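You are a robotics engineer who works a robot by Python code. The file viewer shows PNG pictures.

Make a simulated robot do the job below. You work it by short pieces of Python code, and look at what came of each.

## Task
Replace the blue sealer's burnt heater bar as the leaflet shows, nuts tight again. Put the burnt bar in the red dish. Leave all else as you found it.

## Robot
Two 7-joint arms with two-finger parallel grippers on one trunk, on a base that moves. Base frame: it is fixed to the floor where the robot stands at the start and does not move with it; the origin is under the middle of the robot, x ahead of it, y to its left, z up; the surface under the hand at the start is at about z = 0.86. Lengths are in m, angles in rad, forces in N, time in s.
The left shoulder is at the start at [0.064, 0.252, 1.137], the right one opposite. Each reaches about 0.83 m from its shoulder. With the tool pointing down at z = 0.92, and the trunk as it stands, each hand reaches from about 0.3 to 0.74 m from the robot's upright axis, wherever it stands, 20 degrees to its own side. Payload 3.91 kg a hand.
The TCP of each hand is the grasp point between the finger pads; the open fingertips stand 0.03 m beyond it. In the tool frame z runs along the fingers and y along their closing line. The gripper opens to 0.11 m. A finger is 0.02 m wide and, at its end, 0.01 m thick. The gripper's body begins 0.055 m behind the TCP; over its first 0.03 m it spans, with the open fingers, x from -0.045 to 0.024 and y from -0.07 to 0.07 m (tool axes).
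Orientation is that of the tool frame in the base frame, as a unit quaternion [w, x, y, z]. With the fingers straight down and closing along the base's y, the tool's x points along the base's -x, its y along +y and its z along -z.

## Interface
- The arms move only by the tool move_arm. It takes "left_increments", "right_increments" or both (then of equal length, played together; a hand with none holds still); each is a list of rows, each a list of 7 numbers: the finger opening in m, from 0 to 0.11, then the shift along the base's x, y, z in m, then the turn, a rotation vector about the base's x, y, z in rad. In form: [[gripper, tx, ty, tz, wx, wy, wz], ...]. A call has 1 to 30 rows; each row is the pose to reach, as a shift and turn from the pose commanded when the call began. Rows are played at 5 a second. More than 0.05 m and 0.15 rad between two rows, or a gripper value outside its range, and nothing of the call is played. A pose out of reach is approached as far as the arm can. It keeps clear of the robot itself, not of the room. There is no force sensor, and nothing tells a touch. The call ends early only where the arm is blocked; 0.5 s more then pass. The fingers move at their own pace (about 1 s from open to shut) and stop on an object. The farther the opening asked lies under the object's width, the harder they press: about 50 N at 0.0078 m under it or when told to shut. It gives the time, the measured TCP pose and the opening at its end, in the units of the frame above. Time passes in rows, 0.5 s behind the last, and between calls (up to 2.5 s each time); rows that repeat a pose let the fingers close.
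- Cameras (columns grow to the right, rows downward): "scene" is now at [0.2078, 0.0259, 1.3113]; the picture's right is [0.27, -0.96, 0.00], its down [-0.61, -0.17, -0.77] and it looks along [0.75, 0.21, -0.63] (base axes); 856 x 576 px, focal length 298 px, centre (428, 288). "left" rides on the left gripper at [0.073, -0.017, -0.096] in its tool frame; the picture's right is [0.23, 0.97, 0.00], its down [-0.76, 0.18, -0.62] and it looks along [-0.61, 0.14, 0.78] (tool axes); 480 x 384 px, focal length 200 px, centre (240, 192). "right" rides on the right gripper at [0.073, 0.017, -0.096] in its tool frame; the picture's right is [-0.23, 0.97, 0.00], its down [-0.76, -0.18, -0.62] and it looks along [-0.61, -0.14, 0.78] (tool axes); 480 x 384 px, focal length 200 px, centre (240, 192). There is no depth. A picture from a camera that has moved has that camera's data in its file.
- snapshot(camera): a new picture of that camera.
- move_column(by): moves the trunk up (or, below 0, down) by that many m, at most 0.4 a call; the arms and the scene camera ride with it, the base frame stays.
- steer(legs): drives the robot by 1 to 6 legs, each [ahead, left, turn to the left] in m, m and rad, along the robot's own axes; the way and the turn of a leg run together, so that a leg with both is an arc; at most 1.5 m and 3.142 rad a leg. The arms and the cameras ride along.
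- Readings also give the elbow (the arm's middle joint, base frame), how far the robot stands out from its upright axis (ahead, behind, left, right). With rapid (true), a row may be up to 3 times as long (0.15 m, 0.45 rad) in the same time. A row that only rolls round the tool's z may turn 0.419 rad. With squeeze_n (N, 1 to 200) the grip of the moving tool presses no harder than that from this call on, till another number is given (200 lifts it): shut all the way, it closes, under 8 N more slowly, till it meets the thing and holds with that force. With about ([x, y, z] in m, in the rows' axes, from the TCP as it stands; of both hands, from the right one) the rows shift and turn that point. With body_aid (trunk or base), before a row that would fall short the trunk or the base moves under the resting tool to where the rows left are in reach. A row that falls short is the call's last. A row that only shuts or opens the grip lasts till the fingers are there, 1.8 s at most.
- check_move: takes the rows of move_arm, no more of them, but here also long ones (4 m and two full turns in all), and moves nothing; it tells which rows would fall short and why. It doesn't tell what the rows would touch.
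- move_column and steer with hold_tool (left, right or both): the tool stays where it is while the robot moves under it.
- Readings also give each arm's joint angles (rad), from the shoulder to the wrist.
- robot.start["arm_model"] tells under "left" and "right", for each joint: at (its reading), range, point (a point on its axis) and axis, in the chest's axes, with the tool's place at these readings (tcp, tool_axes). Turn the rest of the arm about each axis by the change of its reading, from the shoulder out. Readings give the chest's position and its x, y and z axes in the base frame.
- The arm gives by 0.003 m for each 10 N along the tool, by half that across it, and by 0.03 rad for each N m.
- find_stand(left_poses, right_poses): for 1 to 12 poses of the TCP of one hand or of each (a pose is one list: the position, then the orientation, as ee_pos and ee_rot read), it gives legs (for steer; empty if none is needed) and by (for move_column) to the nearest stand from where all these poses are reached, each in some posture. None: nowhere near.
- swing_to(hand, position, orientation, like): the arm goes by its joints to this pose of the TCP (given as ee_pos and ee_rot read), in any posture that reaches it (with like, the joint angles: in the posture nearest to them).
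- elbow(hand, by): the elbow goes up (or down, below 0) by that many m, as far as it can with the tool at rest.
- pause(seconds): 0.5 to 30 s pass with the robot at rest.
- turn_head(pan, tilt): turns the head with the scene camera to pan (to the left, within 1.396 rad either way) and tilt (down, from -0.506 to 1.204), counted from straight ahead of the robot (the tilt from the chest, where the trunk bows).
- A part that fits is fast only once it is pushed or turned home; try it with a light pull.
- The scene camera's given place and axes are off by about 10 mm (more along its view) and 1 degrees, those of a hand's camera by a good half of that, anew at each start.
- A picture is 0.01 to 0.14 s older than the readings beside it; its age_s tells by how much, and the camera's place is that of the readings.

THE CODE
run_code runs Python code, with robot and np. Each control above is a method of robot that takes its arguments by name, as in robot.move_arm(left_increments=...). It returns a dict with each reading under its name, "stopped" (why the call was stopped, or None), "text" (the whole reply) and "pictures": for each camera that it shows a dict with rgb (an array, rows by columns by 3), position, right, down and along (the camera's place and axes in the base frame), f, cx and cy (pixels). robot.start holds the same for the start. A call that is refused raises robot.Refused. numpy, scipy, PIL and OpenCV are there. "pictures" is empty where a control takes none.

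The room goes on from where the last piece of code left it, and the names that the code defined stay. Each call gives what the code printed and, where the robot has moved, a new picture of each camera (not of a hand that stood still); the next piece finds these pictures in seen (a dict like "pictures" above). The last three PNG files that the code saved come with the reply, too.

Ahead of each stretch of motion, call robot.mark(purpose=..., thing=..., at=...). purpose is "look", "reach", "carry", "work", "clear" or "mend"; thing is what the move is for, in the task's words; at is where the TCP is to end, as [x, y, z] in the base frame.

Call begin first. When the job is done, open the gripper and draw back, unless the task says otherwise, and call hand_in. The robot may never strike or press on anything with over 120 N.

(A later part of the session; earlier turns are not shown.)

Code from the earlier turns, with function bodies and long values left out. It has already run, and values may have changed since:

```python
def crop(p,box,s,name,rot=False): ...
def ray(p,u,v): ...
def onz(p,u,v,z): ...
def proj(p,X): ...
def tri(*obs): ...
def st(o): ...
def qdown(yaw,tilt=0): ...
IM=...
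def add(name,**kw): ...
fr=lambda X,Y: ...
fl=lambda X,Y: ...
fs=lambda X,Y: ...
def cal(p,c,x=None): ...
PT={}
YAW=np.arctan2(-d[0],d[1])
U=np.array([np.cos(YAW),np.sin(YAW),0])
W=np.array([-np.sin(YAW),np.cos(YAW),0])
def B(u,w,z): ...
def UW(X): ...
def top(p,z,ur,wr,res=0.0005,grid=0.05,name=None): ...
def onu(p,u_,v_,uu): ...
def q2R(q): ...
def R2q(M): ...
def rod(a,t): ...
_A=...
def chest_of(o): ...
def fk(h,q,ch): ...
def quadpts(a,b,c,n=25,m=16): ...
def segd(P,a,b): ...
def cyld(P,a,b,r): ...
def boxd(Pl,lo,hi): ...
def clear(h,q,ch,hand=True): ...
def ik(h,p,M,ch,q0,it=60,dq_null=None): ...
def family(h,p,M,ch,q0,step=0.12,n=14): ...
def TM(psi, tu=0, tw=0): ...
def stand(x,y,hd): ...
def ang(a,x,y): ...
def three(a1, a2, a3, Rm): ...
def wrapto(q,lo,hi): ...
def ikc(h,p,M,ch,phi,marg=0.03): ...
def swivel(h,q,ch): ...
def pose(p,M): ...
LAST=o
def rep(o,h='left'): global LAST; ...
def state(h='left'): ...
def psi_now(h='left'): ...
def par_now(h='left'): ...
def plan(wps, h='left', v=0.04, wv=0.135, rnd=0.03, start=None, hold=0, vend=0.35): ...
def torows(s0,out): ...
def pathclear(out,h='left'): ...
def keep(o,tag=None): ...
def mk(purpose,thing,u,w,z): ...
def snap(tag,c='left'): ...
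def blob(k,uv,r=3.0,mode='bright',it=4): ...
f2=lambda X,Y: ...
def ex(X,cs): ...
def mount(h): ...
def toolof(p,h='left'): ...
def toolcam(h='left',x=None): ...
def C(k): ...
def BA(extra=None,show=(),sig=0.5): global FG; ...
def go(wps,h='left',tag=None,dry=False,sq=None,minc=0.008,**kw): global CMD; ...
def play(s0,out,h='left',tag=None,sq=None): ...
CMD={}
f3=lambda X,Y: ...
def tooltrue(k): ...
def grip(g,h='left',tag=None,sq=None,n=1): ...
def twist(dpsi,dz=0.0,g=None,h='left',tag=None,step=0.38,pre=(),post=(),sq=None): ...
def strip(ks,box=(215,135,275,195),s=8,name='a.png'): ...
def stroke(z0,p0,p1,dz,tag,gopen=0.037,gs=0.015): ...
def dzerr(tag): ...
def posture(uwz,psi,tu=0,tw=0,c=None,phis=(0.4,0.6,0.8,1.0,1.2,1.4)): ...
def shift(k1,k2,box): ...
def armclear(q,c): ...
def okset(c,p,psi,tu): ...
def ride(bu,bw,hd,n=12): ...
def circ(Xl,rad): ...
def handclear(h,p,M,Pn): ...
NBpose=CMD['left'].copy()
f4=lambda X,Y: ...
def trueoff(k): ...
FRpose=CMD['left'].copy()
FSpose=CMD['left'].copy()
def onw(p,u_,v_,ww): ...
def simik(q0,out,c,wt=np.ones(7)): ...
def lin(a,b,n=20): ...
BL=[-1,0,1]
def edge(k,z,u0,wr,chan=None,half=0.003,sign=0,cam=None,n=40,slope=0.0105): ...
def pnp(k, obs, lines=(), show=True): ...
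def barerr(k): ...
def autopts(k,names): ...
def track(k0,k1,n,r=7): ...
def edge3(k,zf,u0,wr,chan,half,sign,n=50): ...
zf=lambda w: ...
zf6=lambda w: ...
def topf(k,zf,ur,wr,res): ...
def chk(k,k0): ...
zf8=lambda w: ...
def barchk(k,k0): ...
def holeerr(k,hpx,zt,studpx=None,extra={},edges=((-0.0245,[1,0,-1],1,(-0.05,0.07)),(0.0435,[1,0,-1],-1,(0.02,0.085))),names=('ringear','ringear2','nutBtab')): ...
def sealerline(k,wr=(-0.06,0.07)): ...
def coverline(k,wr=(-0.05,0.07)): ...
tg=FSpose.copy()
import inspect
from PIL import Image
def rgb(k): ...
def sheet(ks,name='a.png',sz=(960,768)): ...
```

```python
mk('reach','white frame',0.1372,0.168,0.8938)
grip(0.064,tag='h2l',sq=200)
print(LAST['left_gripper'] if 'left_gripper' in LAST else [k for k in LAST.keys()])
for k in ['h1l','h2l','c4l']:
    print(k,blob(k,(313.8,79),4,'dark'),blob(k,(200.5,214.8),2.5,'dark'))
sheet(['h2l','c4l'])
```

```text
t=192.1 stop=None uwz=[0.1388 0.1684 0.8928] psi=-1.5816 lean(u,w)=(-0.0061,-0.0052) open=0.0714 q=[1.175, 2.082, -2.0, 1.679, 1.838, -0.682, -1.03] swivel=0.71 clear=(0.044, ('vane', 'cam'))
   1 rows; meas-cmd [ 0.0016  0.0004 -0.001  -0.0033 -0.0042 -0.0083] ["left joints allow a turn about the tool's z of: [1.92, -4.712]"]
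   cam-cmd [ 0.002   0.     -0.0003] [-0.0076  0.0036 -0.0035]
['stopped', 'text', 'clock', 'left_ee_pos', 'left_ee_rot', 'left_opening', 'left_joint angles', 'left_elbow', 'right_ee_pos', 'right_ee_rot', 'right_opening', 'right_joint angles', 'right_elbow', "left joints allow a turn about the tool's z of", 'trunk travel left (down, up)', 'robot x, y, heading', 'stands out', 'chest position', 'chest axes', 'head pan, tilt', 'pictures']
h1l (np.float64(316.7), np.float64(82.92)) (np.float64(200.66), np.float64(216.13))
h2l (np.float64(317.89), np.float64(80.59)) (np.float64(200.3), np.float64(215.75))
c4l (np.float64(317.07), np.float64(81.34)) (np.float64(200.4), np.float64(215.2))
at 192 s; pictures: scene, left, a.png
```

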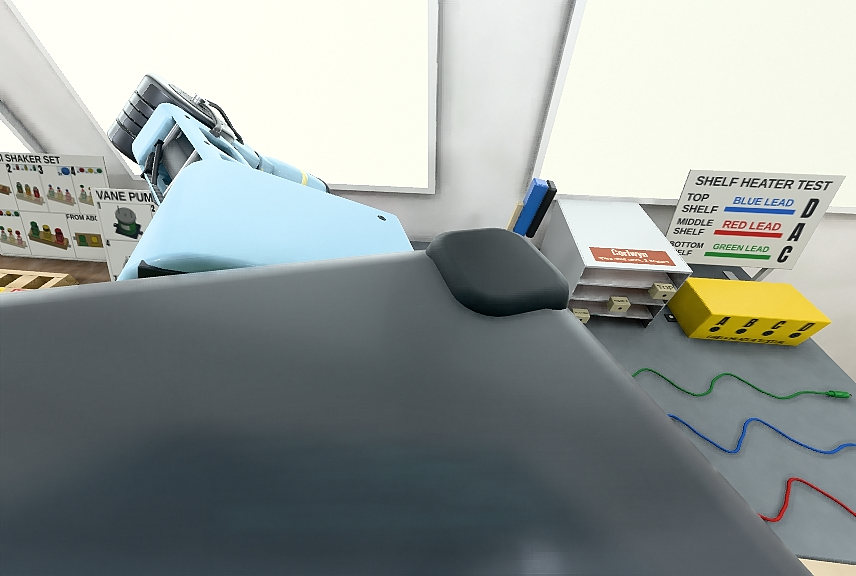

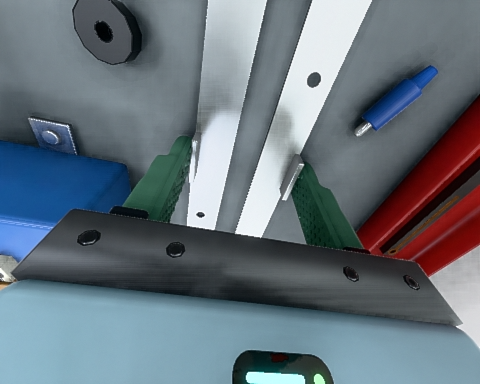

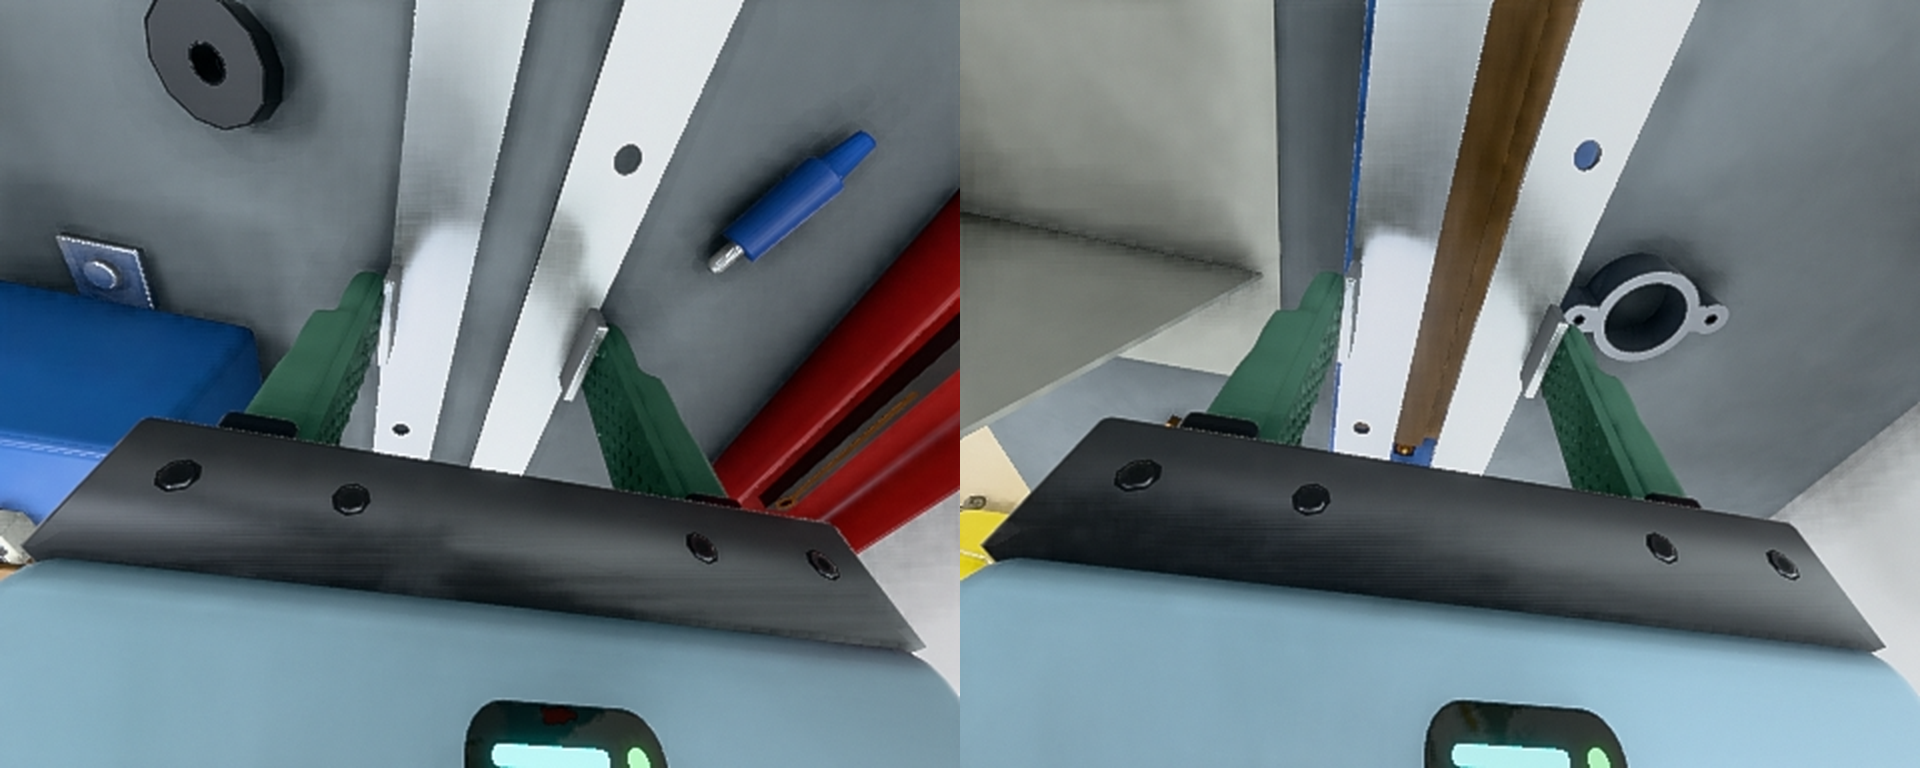

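```python
mk('carry','white frame',0.009,0.003,0.984)
wps=[[0.1372,0.168,0.997],[0.009,0.003,0.997],[0.009,0.003,0.984]]
go(wps,dry=True,rnd=0.03)
go(wps,tag='h3l',rnd=0.03)
sheet(['h3l','c4l'])
```

```text
10 rows (0.041, 'vane', 'cam', array([ 0.137,  0.168,  0.948, -1.578])) every row is in reach
t=194.5 stop=None uwz=[0.0102 0.0021 0.9853] psi=-1.5845 lean(u,w)=(-0.0043,-0.0011) open=0.0712 q=[0.923, 2.155, -1.478, 2.388, 1.433, -0.887, -0.136] swivel=0.93 clear=(0.074, ('leaf', 'body'))
   10 rows; meas-cmd [ 0.0012 -0.0009  0.0013 -0.0062 -0.0025 -0.0041] ["left joints allow a turn about the tool's z of: [2.793, -3.142]"]
   cam-cmd [ 0.0015 -0.0004  0.0003] [-0.0051  0.0018 -0.0047]
at 195 s; pictures: scene, left, a.png
```

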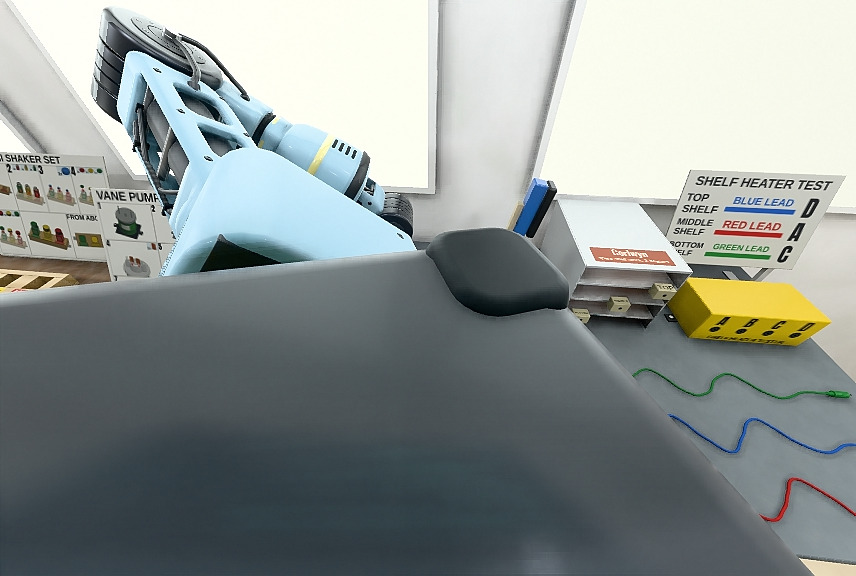

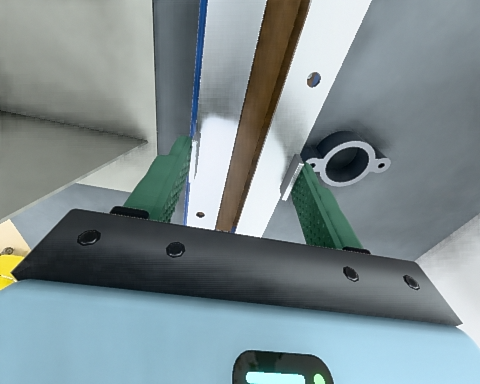

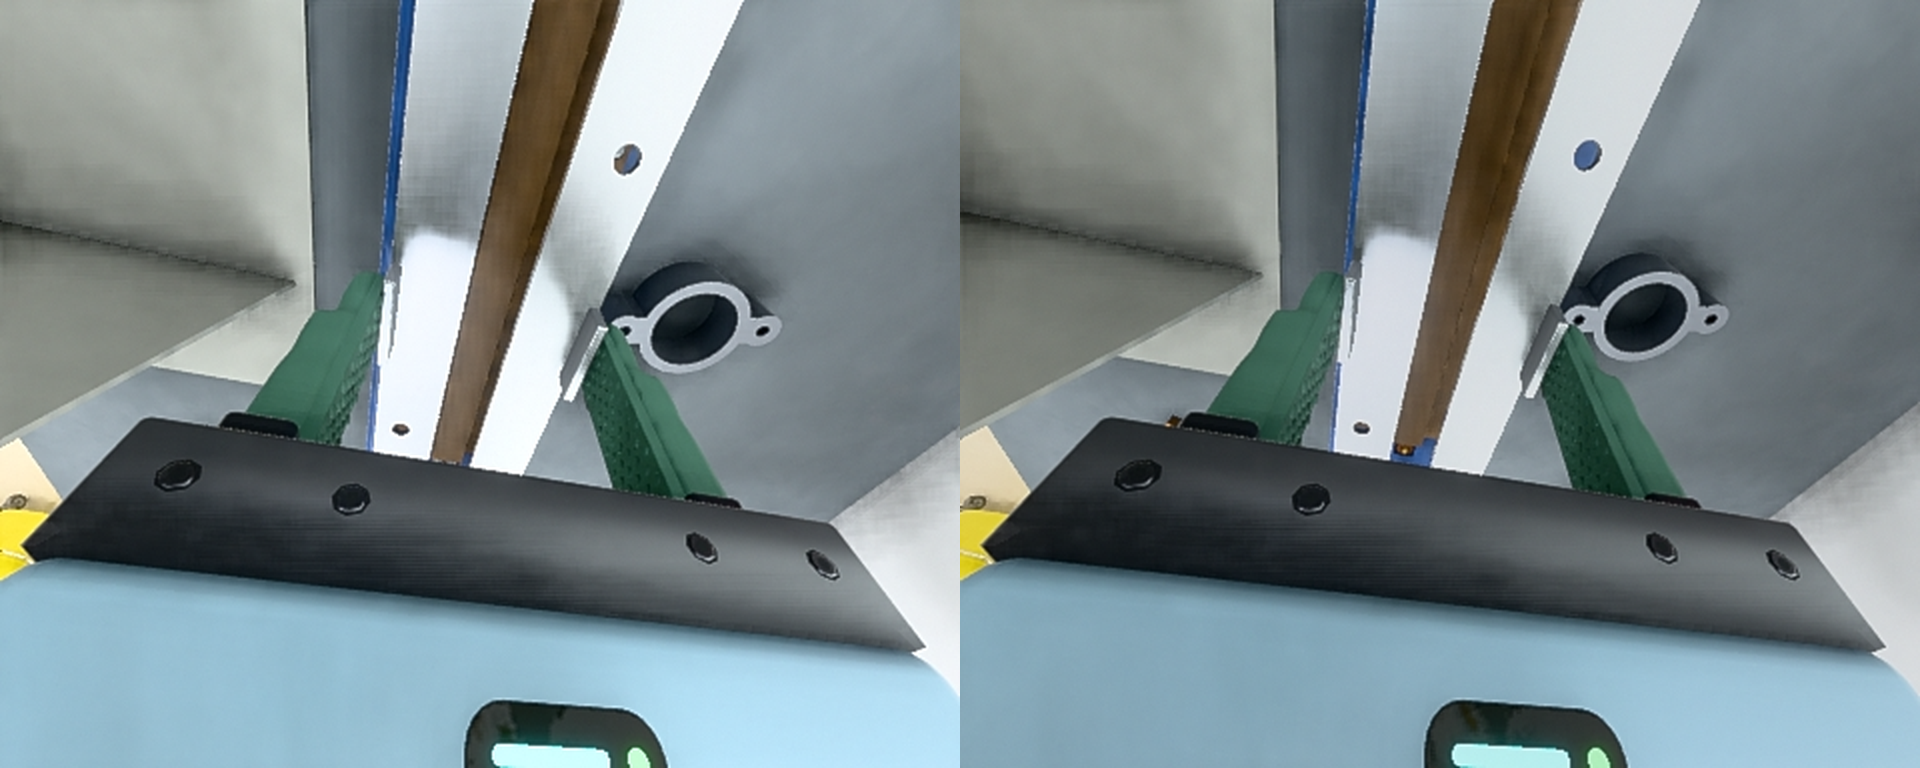

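```python
def holec(k,uv,r=9):
    im=rgb(k).astype(float).min(2); x0,y0=int(uv[0]),int(uv[1])
    sub=im[y0-r:y0+r+1,x0-r:x0+r+1]; bg=np.percentile(sub,80); w=np.clip((bg-sub)/(0.5*(bg-np.percentile(sub,8))),0,1); w[w<0.25]=0
    yy,xx=np.mgrid[y0-r:y0+r+1,x0-r:x0+r+1]; return (np.sum(w*xx)/w.sum()+0.5,np.sum(w*yy)/w.sum()+0.5)
for k in ['h2l','h3l','c4l']: print(k,holec(k,(313.8,79)),holec(k,(200.5,214.5),6))
print(autopts('h3l',['ringear','ringear2']))
W=Image.new('RGB',(1600,800))
W.paste(Image.fromarray(rgb('h3l')).crop((294,60,334,100)).resize((800,800),Image.BICUBIC),(0,0))
W.paste(Image.fromarray(rgb('h3l')).crop((180,195,220,235)).resize((800,800),Image.BICUBIC),(800,0))
W.save('a.png')
print(proj(C('h3l'),PT['studA']),proj(C('h3l'),PT['studB']))
```

```text
h2l (np.float64(313.95352791158973), np.float64(79.91725701331822)) (np.float64(200.48814834996423), np.float64(214.86267865454252))
h3l (np.float64(313.82068940119325), np.float64(79.77185681667527)) (np.float64(200.37921204409116), np.float64(214.8315375165948))
c4l (np.float64(313.78942610889214), np.float64(77.76886693294092)) (np.float64(200.77603502968844), np.float64(214.15065206192554))
{'ringear': (np.float64(312.86), np.float64(165.4)), 'ringear2': (np.float64(381.35), np.float64(165.63))}
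[308.9689  74.921 ] [201.9058 207.1267]
at 195 s; pictures: a.png
```

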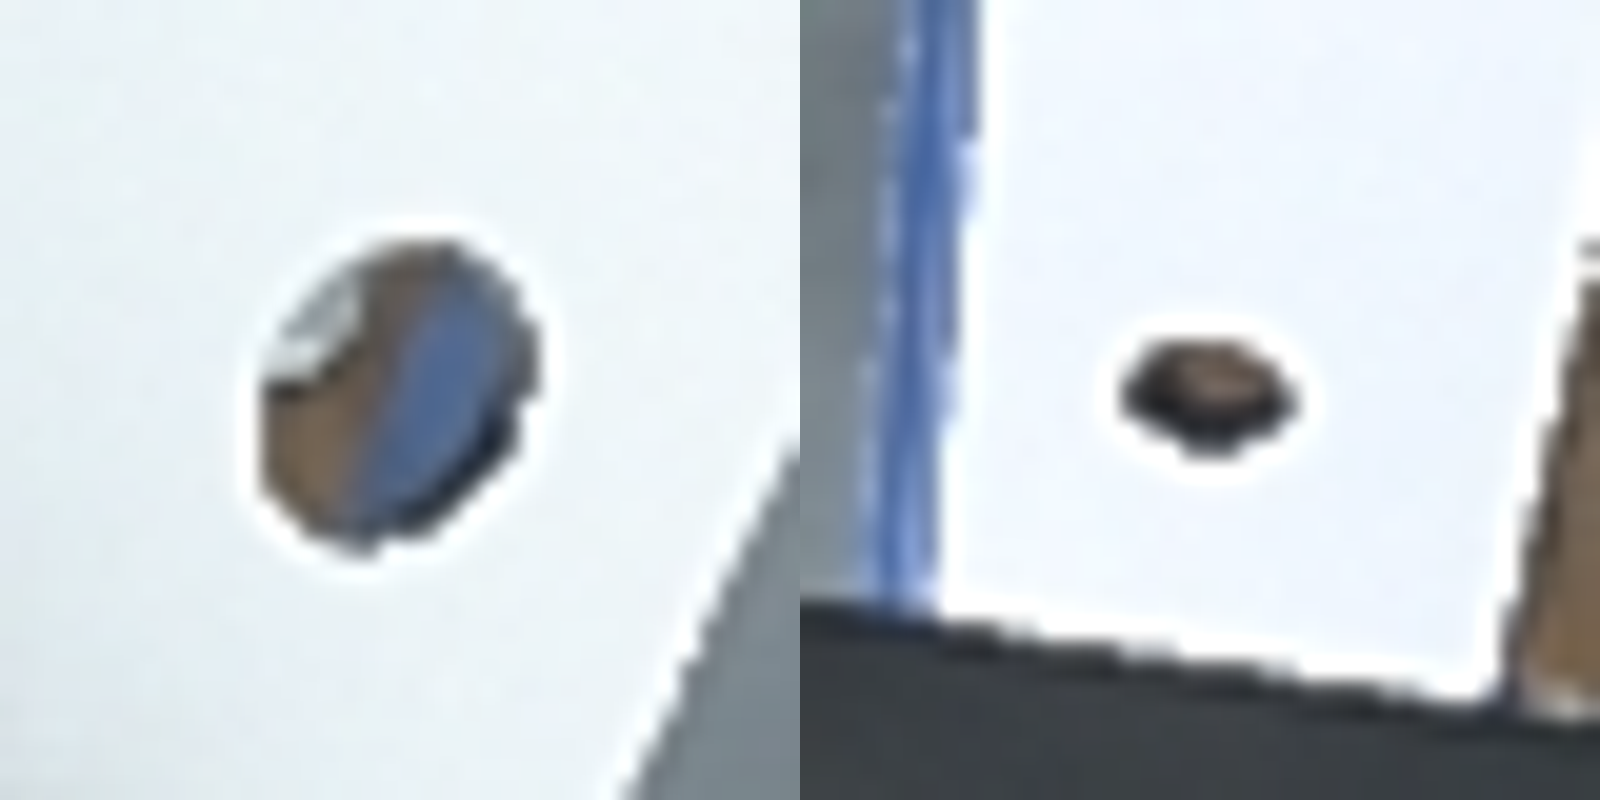

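```python
def frameerr(k,hA,hB,extra={},zt=0.032,names=('ringear','ringear2')):
    ob=autopts(k,names);ob.update(extra);pnp(k,ob);tp=trueoff(k);t,Mt=tooltrue(k);print('tool',tp,'off',tp-CMD['left'][:6])
    out=[]
    for h,n in((hA,'studA'),(hB,'studB')):
        o_,d_=ray(toolcam(),*h);hl=o_+d_*(zt-o_[2])/d_[2];H=UW(t+Mt@hl);print(n,'hole tool',hl,'err',H-UW(PT[n]));out.append(H-UW(PT[n]))
    print('sealer near edge',edge(k,0.922,-0.0347,(-0.0,0.07),BL,sign=1))
    return out
frameerr('h3l',(313.8,79.7),(200.4,214.8))
print(proj(C('h3l'),PT['studA']))
for k in ['c3l','c4l']:
    print(k); frameerr(k,(313.8,77.8),(200.8,214.2),names=('ringear2',) if k=='c3l' else ('ringear','ringear2'))
```

```text
h3l {'ringear': [-0.3, 0.1], 'ringear2': [0.3, -0.0]}
Traceback (most recent call last):
  File "code98", line 2, in frameerr
    ob=autopts(k,names);ob.update(extra);pnp(k,ob);tp=trueoff(k);t,Mt=tooltrue(k);print('tool',tp,'off',tp-CMD['left'][:6])
                                                      ~~~~~~~^^^
  File "code49", line 8, in trueoff
    t,Mt=tooltrue(k);s=least_squares(lambda x:R.from_matrix(TM(*x)@Mt.T).as_rotvec(),CMD['left'][3:6]).x
                       ~~~~~~~~~~~~~^^^^^^^^^^^^^^^^^^^^^^^^^^^^^^^^^^^^^^^^^^^^^^^^^^^^^^^^^^^^^^^^^^
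  File "code49", line 8, in <lambda>
    t,Mt=tooltrue(k);s=least_squares(lambda x:R.from_matrix(TM(*x)@Mt.T).as_rotvec(),CMD['left'][3:6]).x
                                                            ~~^^^^
  File "code13", line 58, in TM
    return R.from_rotvec(-W*tu).as_matrix()@R.from_rotvec(U*tw).as_matrix()@R.from_euler('z',YAW+psi).as_matrix()@np.diag([-1.,1,-1])
                         ^^
TypeError: bad operand type for unary -: 'Image'
at 195 s; pictures: none, as the robot has not moved
```

```python
print(U); W=np.array([-np.sin(YAW),np.cos(YAW),0.]); print(W, np.cross([0,0,1],U))
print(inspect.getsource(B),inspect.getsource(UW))
frameerr('h3l',(313.8,79.7),(200.4,214.8))
print(proj(C('h3l'),PT['studA']))
for k in ['c3l','c4l']:
    print(k); frameerr(k,(313.8,77.8),(200.8,214.2),names=('ringear2',) if k=='c3l' else ('ringear','ringear2'))
```

```text
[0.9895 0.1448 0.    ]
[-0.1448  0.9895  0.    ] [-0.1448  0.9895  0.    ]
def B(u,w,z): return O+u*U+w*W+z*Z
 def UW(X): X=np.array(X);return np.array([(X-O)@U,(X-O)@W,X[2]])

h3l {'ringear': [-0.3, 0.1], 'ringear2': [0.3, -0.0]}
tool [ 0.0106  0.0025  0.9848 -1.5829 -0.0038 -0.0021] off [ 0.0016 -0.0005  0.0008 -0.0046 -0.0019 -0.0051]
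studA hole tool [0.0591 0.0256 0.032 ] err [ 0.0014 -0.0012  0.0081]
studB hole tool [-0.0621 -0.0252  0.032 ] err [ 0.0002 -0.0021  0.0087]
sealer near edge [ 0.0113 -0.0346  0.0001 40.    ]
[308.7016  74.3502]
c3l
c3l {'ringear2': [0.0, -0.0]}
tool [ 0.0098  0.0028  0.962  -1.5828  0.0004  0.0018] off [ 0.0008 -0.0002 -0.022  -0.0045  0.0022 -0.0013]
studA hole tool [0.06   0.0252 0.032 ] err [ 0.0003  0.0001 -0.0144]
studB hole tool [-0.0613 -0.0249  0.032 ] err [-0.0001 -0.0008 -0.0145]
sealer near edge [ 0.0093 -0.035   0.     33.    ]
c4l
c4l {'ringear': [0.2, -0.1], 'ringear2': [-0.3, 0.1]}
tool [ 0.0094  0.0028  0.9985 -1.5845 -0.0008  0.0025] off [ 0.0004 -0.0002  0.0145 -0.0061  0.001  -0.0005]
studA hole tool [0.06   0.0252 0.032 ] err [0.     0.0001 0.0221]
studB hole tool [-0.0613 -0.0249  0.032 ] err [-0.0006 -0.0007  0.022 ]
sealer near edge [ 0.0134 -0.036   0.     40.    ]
at 195 s; pictures: none, as the robot has not moved
```

```python
mk('carry','white frame',0.0083,0.0043,0.962)
c=CMD['left'].copy()
go([[0.0083,0.0043,0.9825,c[3]+0.003],[None,None,0.9755]],tag='h4l',v=0.004,rnd=0.001)
print(dzerr('h4l'))
for k in ['h4l']: print(k,holec(k,(313.8,79)),holec(k,(200.5,214.5),6))
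def pair(ks,boxes,name='a.png',s=16):
    ims=[Image.fromarray(rgb(k)).crop(b).resize(((b[2]-b[0])*s,(b[3]-b[1])*s),Image.BICUBIC) for k in ks for b in boxes]
    w,h=ims[0].size; Sh=Image.new('RGB',(w*len(boxes),h*len(ks)))
    for i,im in enumerate(ims): Sh.paste(im,((i%len(boxes))*w,(i//len(boxes))*h))
    Sh.save(name)
pair(['h4l'],[(294,60,334,100),(180,195,220,235)])
```

```text
t=195.6 stop=None uwz=[0.01   0.0043 0.9758] psi=-1.5788 lean(u,w)=(-0.0030,-0.0026) open=0.0712 q=[0.916, 2.14, -1.503, 2.381, 1.401, -0.866, -0.119] swivel=0.91 clear=(0.078, ('leaf', 'body'))
   4 rows; meas-cmd [ 0.0017 -0.      0.0003 -0.0035 -0.0012 -0.0057] ["left joints allow a turn about the tool's z of: [2.967, -3.142]"]
   cam-cmd [0.0012 0.0001 0.0018] [-0.0057  0.0001 -0.0061]
0.0010715498137181534
h4l (np.float64(314.36890891697294), np.float64(79.37154725341121)) (np.float64(200.19368559115605), np.float64(215.09968146899004))
at 196 s; pictures: scene, left, a.png
```

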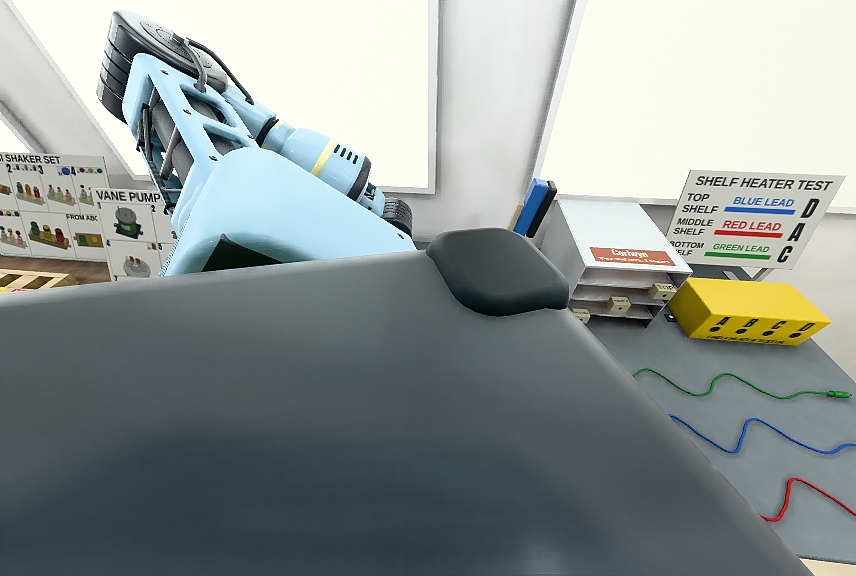

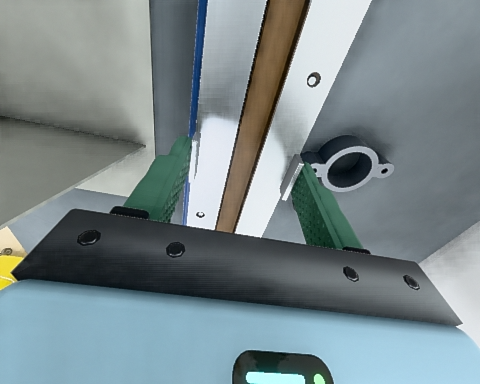

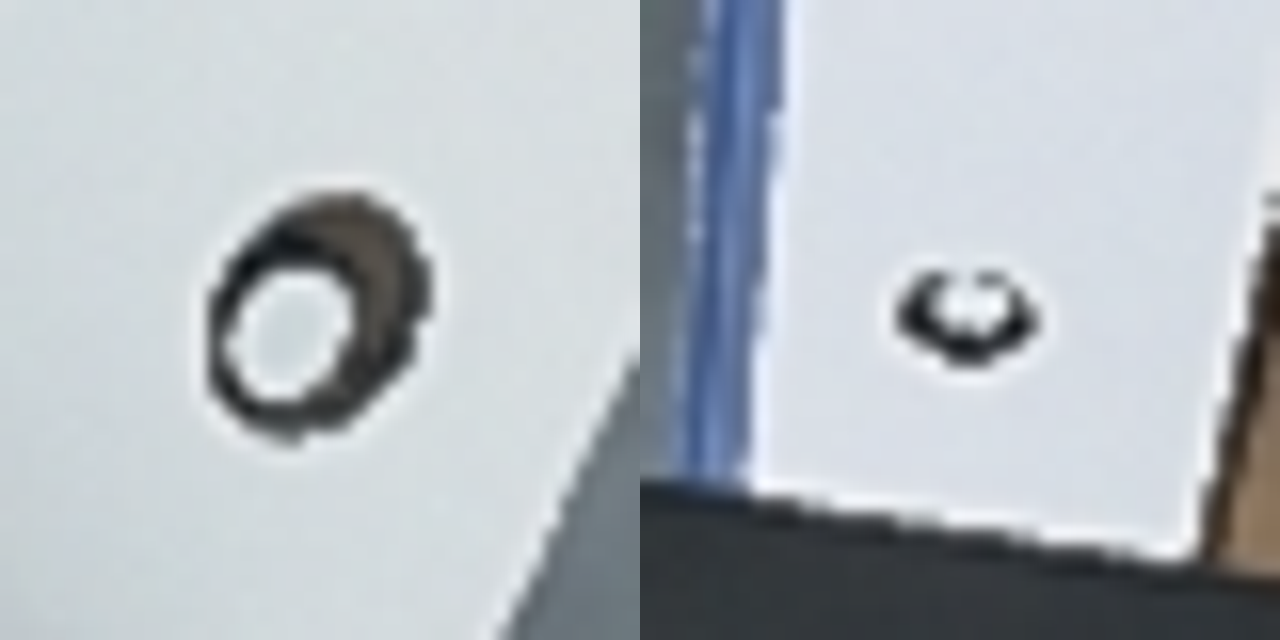

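```python
go([[0.0081,0.0040,0.972],[None,None,0.9607]],tag='h5l',v=0.006,rnd=0.001)
print(dzerr('h5l'))
frameerr('h5l',(313.8,79.7),(200.4,214.8),names=('ringear2',))
pair(['h5l','c3l'],[(294,60,334,100),(180,195,220,235)])
sheet(['h5l','c3l'],'b.png')
```

```text
t=196.9 stop=None uwz=[0.0085 0.0035 0.9625] psi=-1.5788 lean(u,w)=(-0.0030,-0.0026) open=0.0712 q=[0.904, 2.103, -1.538, 2.365, 1.349, -0.836, -0.082] swivel=0.89 clear=(0.079, ('leaf', 'fore'))
   4 rows; meas-cmd [ 0.0004 -0.0005  0.0018 -0.0035 -0.0012 -0.0057] ["left joints allow a turn about the tool's z of: [2.967, -3.142]"]
   cam-cmd [0.0013 0.0007 0.0001] [-0.0068 -0.0012 -0.0046]
0.0009271559175708655
h5l {'ringear2': [-0.0, 0.0]}
tool [ 0.0093  0.0044  0.9609 -1.5802 -0.0017 -0.0042] off [ 0.0012  0.0004  0.0002 -0.0049  0.0002 -0.0072]
studA hole tool [0.0591 0.0256 0.032 ] err [ 0.      0.0008 -0.016 ]
studB hole tool [-0.0621 -0.0252  0.032 ] err [-0.0008 -0.0002 -0.0153]
sealer near edge [ 0.0077 -0.035   0.0001 33.    ]
at 197 s; pictures: scene, left, a.png, b.png
```

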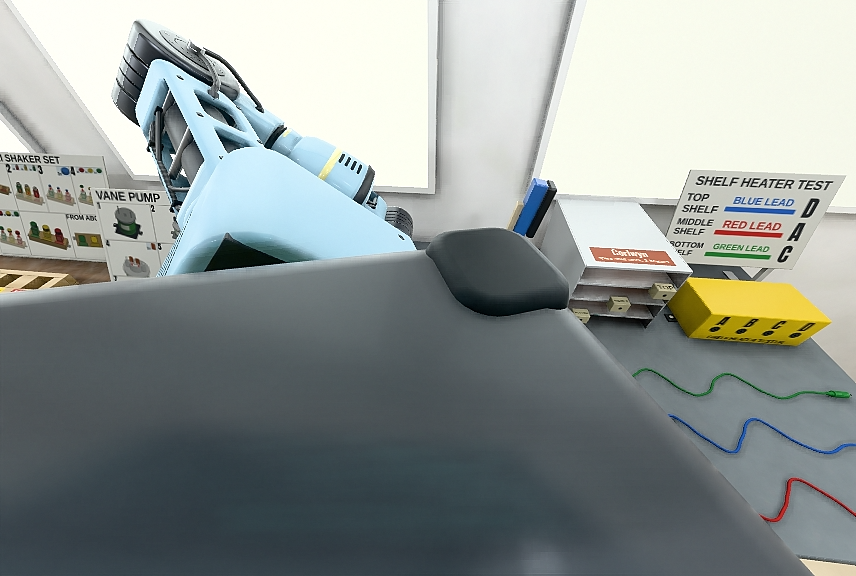

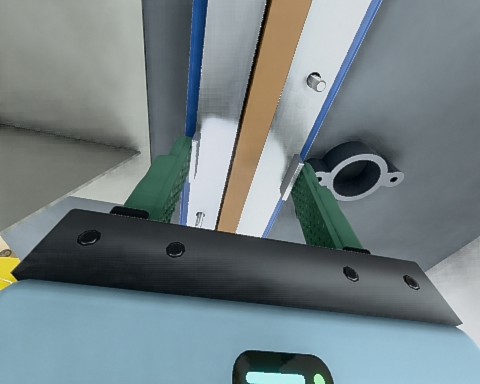

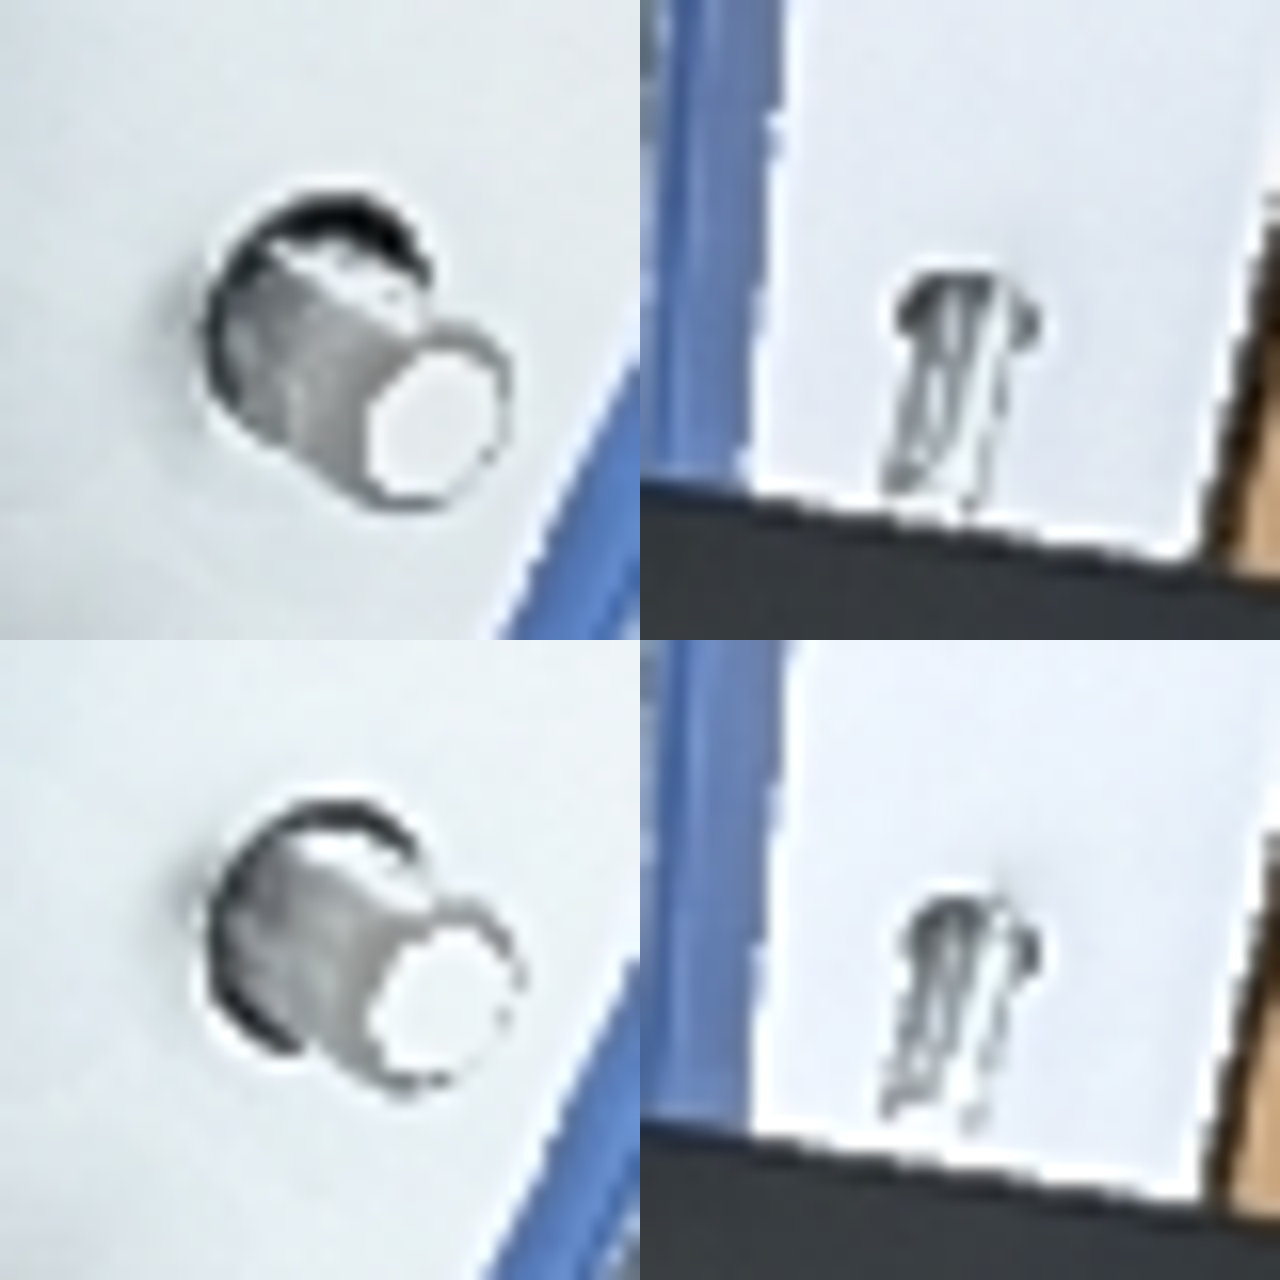

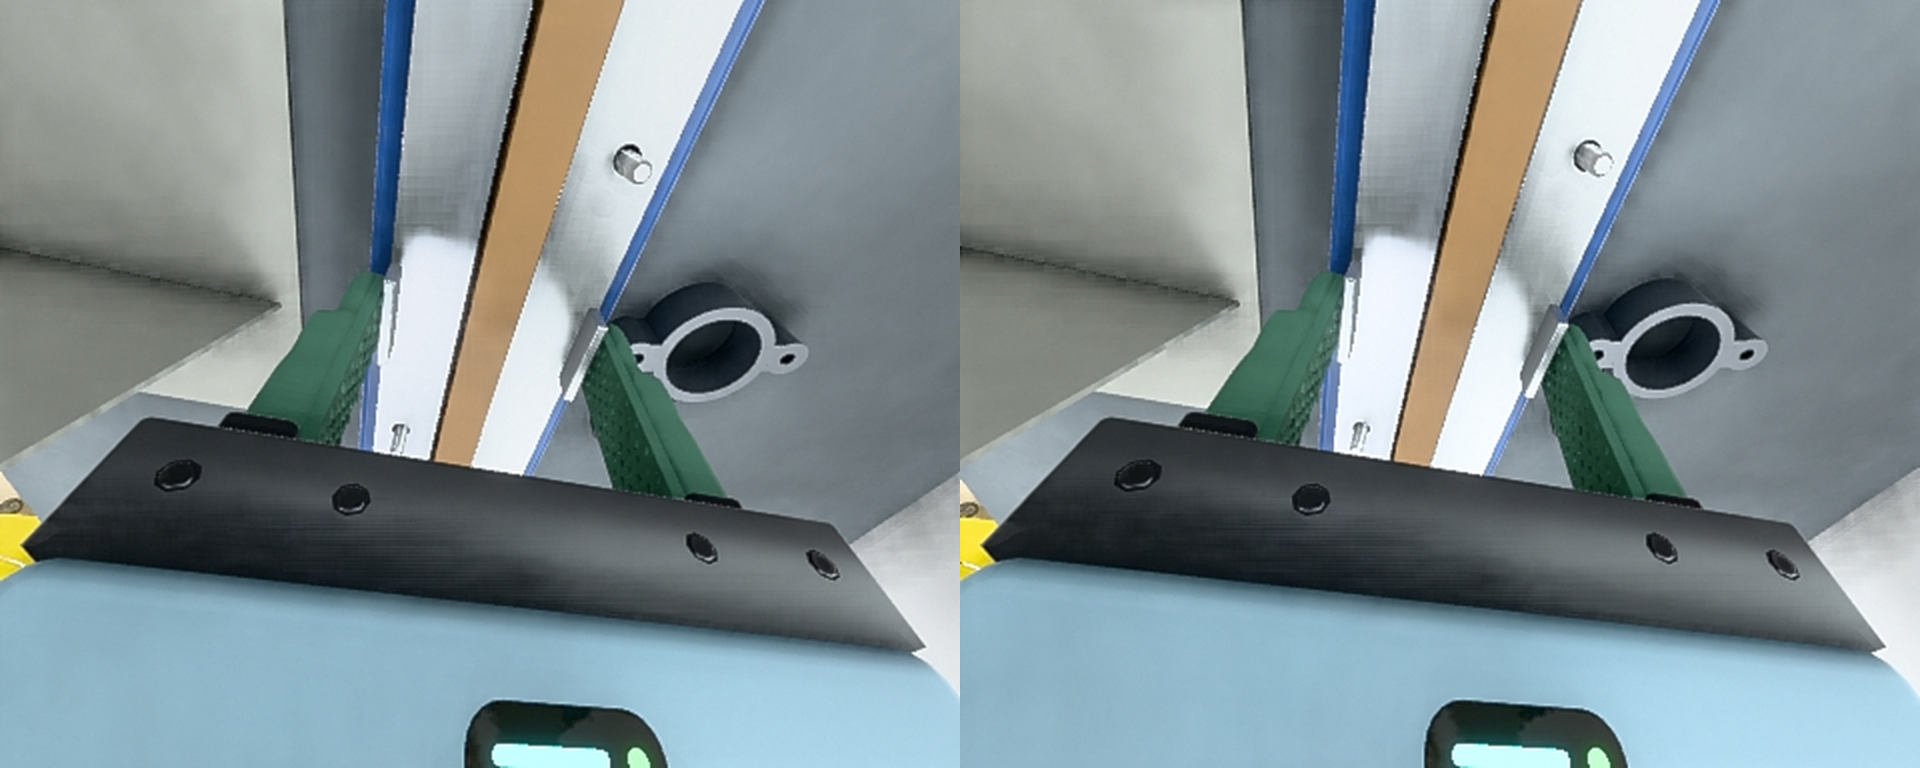

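```python
Sh=Image.new('RGB',(1920,1536))
for i,k in enumerate(['a3l','a4l','a5l','a6l','a12l','a13l','a14l','a15l','a16l','b2l','b3l','b4l','b9l','b10l','b11l','b12l']):
    Sh.paste(Image.fromarray(rgb(k)).crop((160,100,320,228)).resize((480,384),Image.LANCZOS),((i%4)*480,(i//4)*384))
    t,Mt=toolof(IM[k][1]); print(k,np.round(trueoff(k) if False else UW(t),4), np.round(np.arctan2(-Mt[1,0],-Mt[0,0])-YAW,3))
Sh.save('a.png')
```

```text
a3l [0.0338 0.0631 0.9954] 2.18
a4l [0.0352 0.063  0.9647] 2.183
a5l [0.0348 0.0617 0.9664] 2.183
a6l [0.0357 0.0628 0.967 ] -0.963
a12l [0.0356 0.063  0.9907] 1.576
a13l [0.0604 0.2274 0.8982] 1.576
a14l [0.06   0.2264 0.8921] 1.575
a15l [0.0601 0.2264 0.8907] 1.584
a16l [0.0262 0.2564 1.1184] -0.997
b2l [-0.015  -0.0557  0.9908] 2.207
b3l [-0.0155 -0.0574  0.9652] 2.208
b4l [-0.016  -0.0566  0.9655] 0.882
b9l [-0.0156 -0.0587  0.9721] 0.877
b10l [-0.0179 -0.0582  0.9922] 0.876
b11l [ 0.1122 -0.0842  0.8944] -1.56
b12l [ 0.1114 -0.0853  0.892 ] -1.561
at 197 s; pictures: a.png
```

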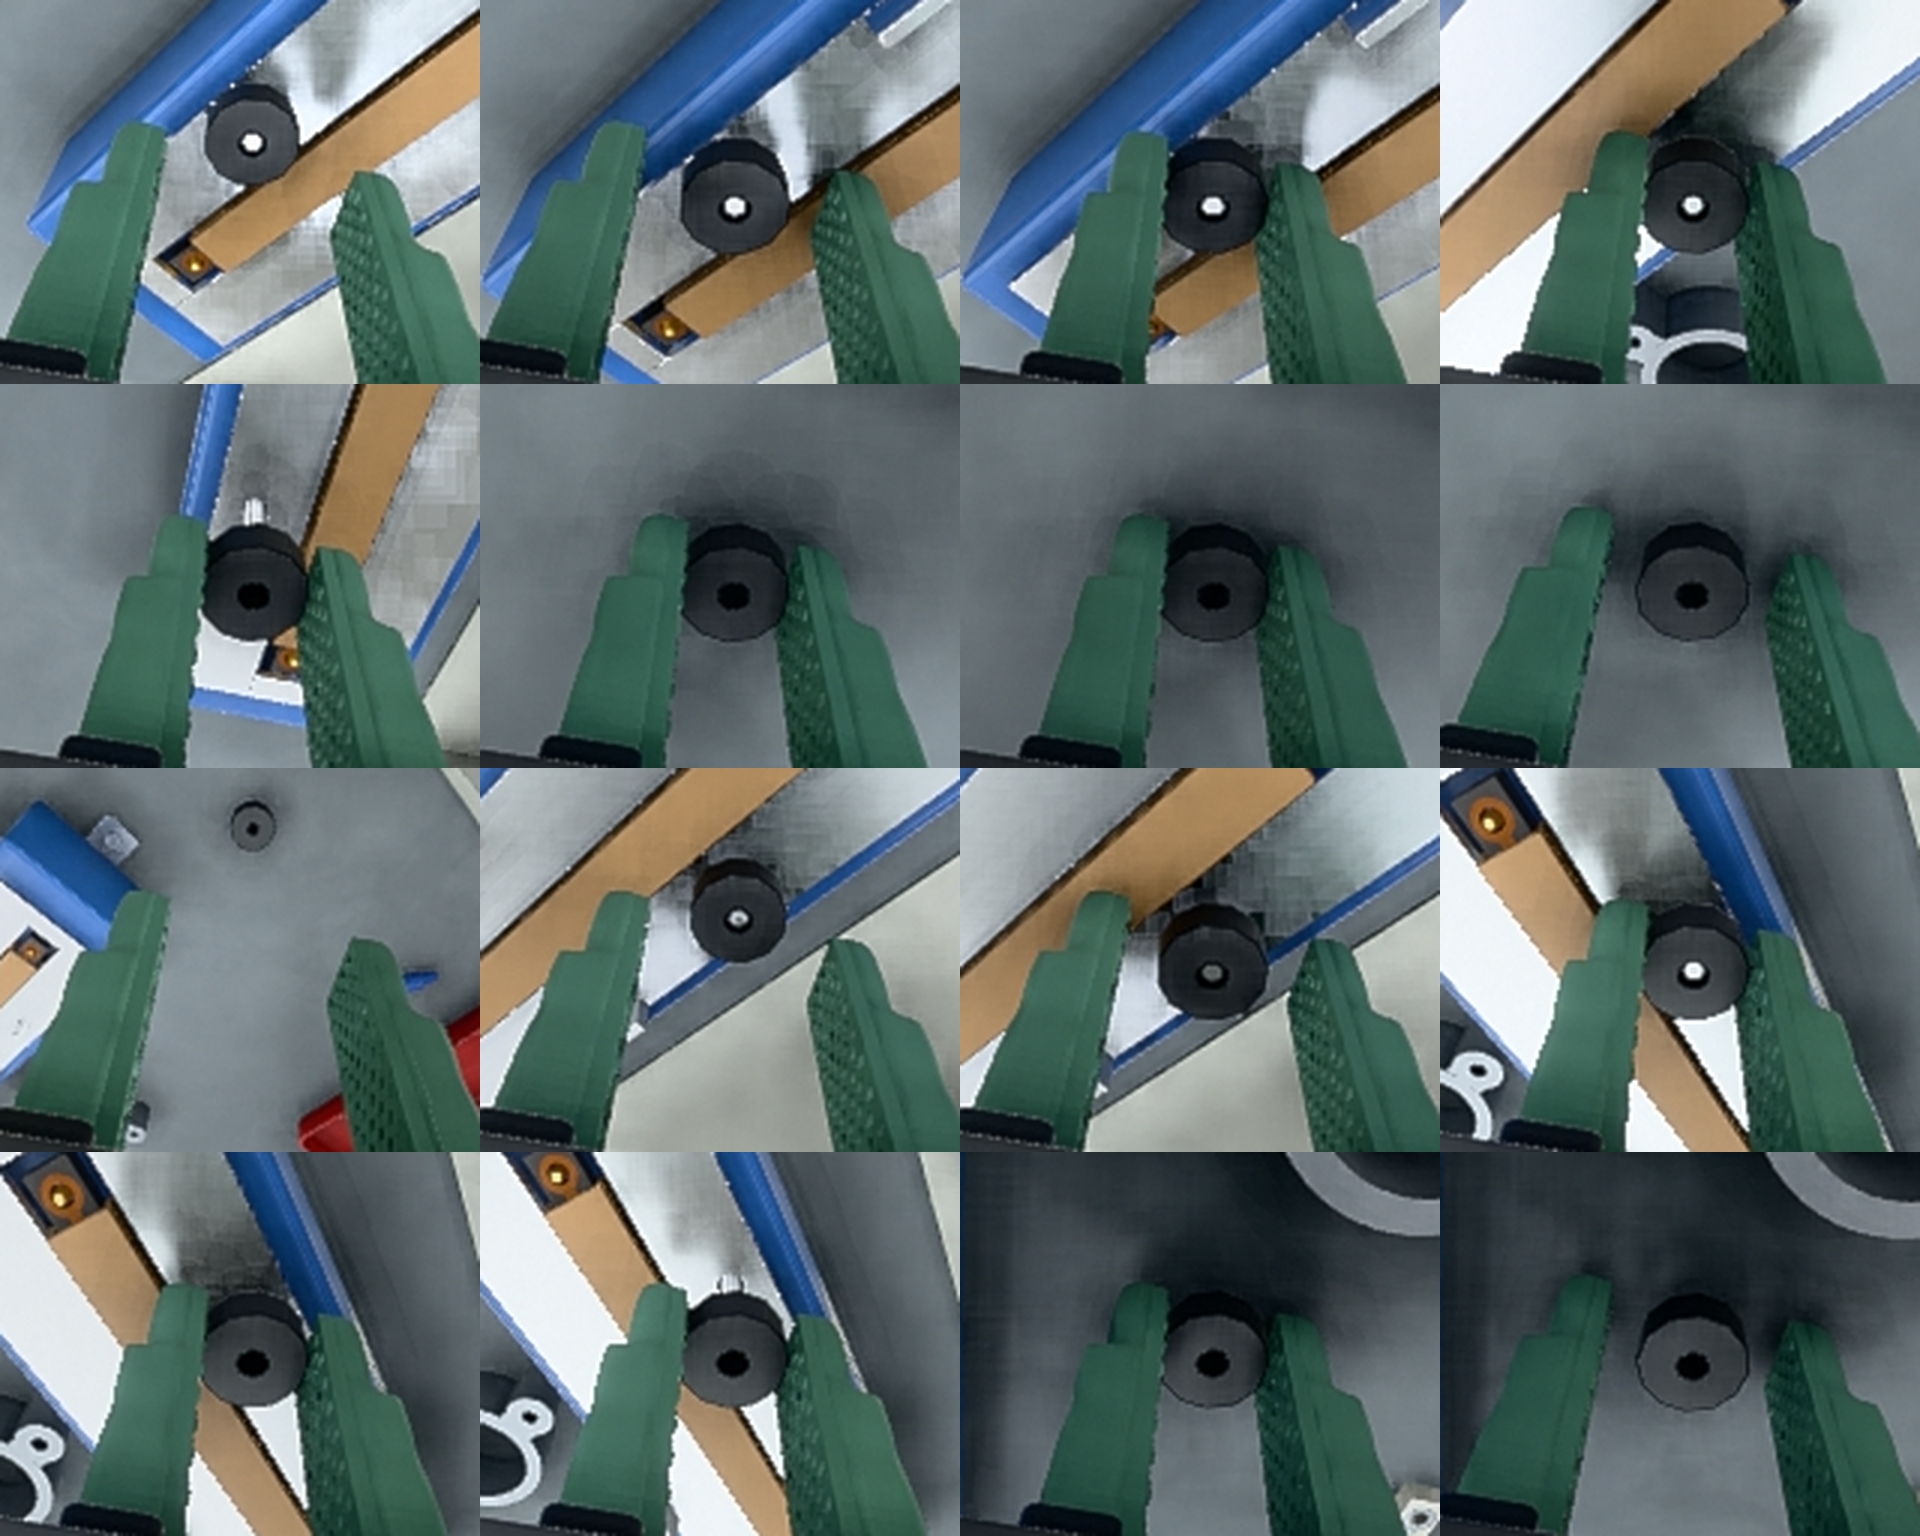

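```python
def simroute(wps,start=None,q0=None,every=3,**kw):
    s0,out=plan(wps,start=CMD['left'] if start is None else start,**kw);c=chest_of(LAST)
    qs=simik(LAST['left_joint angles'] if q0 is None else q0,out,c)
    cl=[clear('left',q,c) for q in qs];i=int(np.argmin([x[0] for x in cl]))
    print(len(out),'rows; worst',cl[i],np.round(out[i][:4],3),'end q',np.round(qs[-1],2),'swivel',round(swivel('left',qs[-1],c),2), 'q7 range',np.round([min(q[6] for q in qs),max(q[6] for q in qs)],2))
    return out[-1],qs[-1]
print(_A['left'][5])
x,q=simroute([[None,None,0.995],[0.112,-0.0854,0.995,-1.56,0,0],[None,None,0.8925]])
x,q=simroute([[None,None,0.995],[-0.0158,-0.0573,0.995,0.87],[None,None,0.968]],x,q)
x,q=simroute([[None,None,0.968,-4.08]],x,q)
x,q=simroute([[None,None,0.968,-1.5]],x,q)
x1,q1=simroute([[None,None,0.995],[0.06,0.226,0.995,0.533],[None,None,0.8925]],x,q)
x,q=simroute([[None,None,0.995],[0.0353,0.0624,0.995,1.3],[None,None,0.968]],x1,q1)
x,q=simroute([[None,None,0.968,-4.1]],x,q)
for ps in [1.58,1.056,0.533,0.01,-0.515,-1.04,-1.56,-2.085]:
    print(ps,end=' ');simroute([[None,None,0.8925,ps]],np.r_[x1[:3],0.533,x1[4:]],q1)
```

```text
[[-1.1519  2.9671]
 [-0.4014  2.5656]
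 [-2.5656  2.5656]
 [ 0.0349  2.5133]
 [-2.8623  2.8623]
 [-2.0071  2.0071]
 [-3.002   3.002 ]]
8 rows; worst (0.043, ('lever', 'body')) [ 0.112 -0.085  0.892 -1.56 ] end q [ 0.85  1.68 -1.37  1.86  1.46 -0.92 -0.19] swivel 1.06 q7 range [-0.23 -0.11]
22 rows; worst (0.015, ('lever', 'body')) [ 0.024 -0.066  0.995  0.114] end q [ 0.94  1.94 -1.42  2.42  1.3  -1.01  2.6 ] swivel 1.07 q7 range [-0.22  2.6 ]
39 rows; worst (0.02, ('leaf', 'cam')) [-0.016 -0.057  0.968 -0.251] end q [ 0.54  1.99 -1.13  2.42  1.31 -0.85 -2.29] swivel 0.89 q7 range [-2.29  2.53]
21 rows; worst (0.021, ('lever', 'body')) [-0.016 -0.057  0.968 -3.353] end q [ 0.76  1.96 -1.28  2.42  1.3  -0.94  0.25] swivel 0.99 q7 range [-2.23  0.25]
19 rows; worst (0.021, ('vane', 'body')) [0.06  0.226 0.892 0.533] end q [ 1.03  2.21 -2.14  1.85  1.86 -0.43  1.01] swivel 0.46 q7 range [0.22 1.01]
10 rows; worst (0.028, ('vane', 'body')) [0.06  0.226 0.912 0.533] end q [ 0.34  2.25 -1.38  2.27  1.63 -0.36  2.51] swivel 0.38 q7 range [0.95 2.51]
42 rows; worst (0.065, ('leaf', 'cam')) [ 0.035  0.062  0.968 -0.099] end q [ 0.49  2.24 -1.45  2.27  1.58 -0.46 -2.88] swivel 0.49 q7 range [-2.88  2.44]
1.58 10 rows; worst (0.025, ('vane', 'body')) [0.06  0.226 0.892 0.594] end q [ 0.82  2.14 -2.08  1.85  2.12 -0.3   1.88] swivel 0.27 q7 range [1.06 1.88]
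1.056 6 rows; worst (0.024, ('vane', 'body')) [0.06  0.226 0.892 0.591] end q [ 0.93  2.17 -2.11  1.85  1.97 -0.36  1.46] swivel 0.37 q7 range [1.06 1.46]
0.533 1 rows; worst (0.021, ('vane', 'body')) [0.06  0.226 0.892 0.533] end q [ 1.03  2.21 -2.14  1.85  1.86 -0.43  1.01] swivel 0.46 q7 range [1.01 1.01]
0.01 6 rows; worst (0.015, ('vane', 'body')) [0.06  0.226 0.892 0.36 ] end q [ 1.11  2.24 -2.15  1.85  1.79 -0.49  0.52] swivel 0.53 q7 range [0.52 0.95]
-0.515 10 rows; worst (0.015, ('vane', 'body')) [0.06  0.226 0.892 0.349] end q [ 1.18  2.27 -2.16  1.85  1.73 -0.54  0.01] swivel 0.6 q7 range [0.01 0.95]
-1.04 14 rows; worst (0.015, ('vane', 'body')) [0.06  0.226 0.892 0.345] end q [ 1.22  2.29 -2.17  1.85  1.7  -0.58 -0.5 ] swivel 0.64 q7 range [-0.5   0.95]
-1.56 17 rows; worst (0.015, ('vane', 'body')) [0.06  0.226 0.892 0.331] end q [ 1.26  2.31 -2.17  1.85  1.67 -0.61 -1.02] swivel 0.68 q7 range [-1.02  0.94]
-2.085 21 rows; worst (-0.012, ('vane', 'cam')) [ 0.06   0.226  0.892 -2.085] end q [ 1.29  2.32 -2.17  1.85  1.65 -0.64 -1.54] swivel 0.71 q7 range [-1.54  0.94]
at 197 s; pictures: none, as the robot has not moved
```

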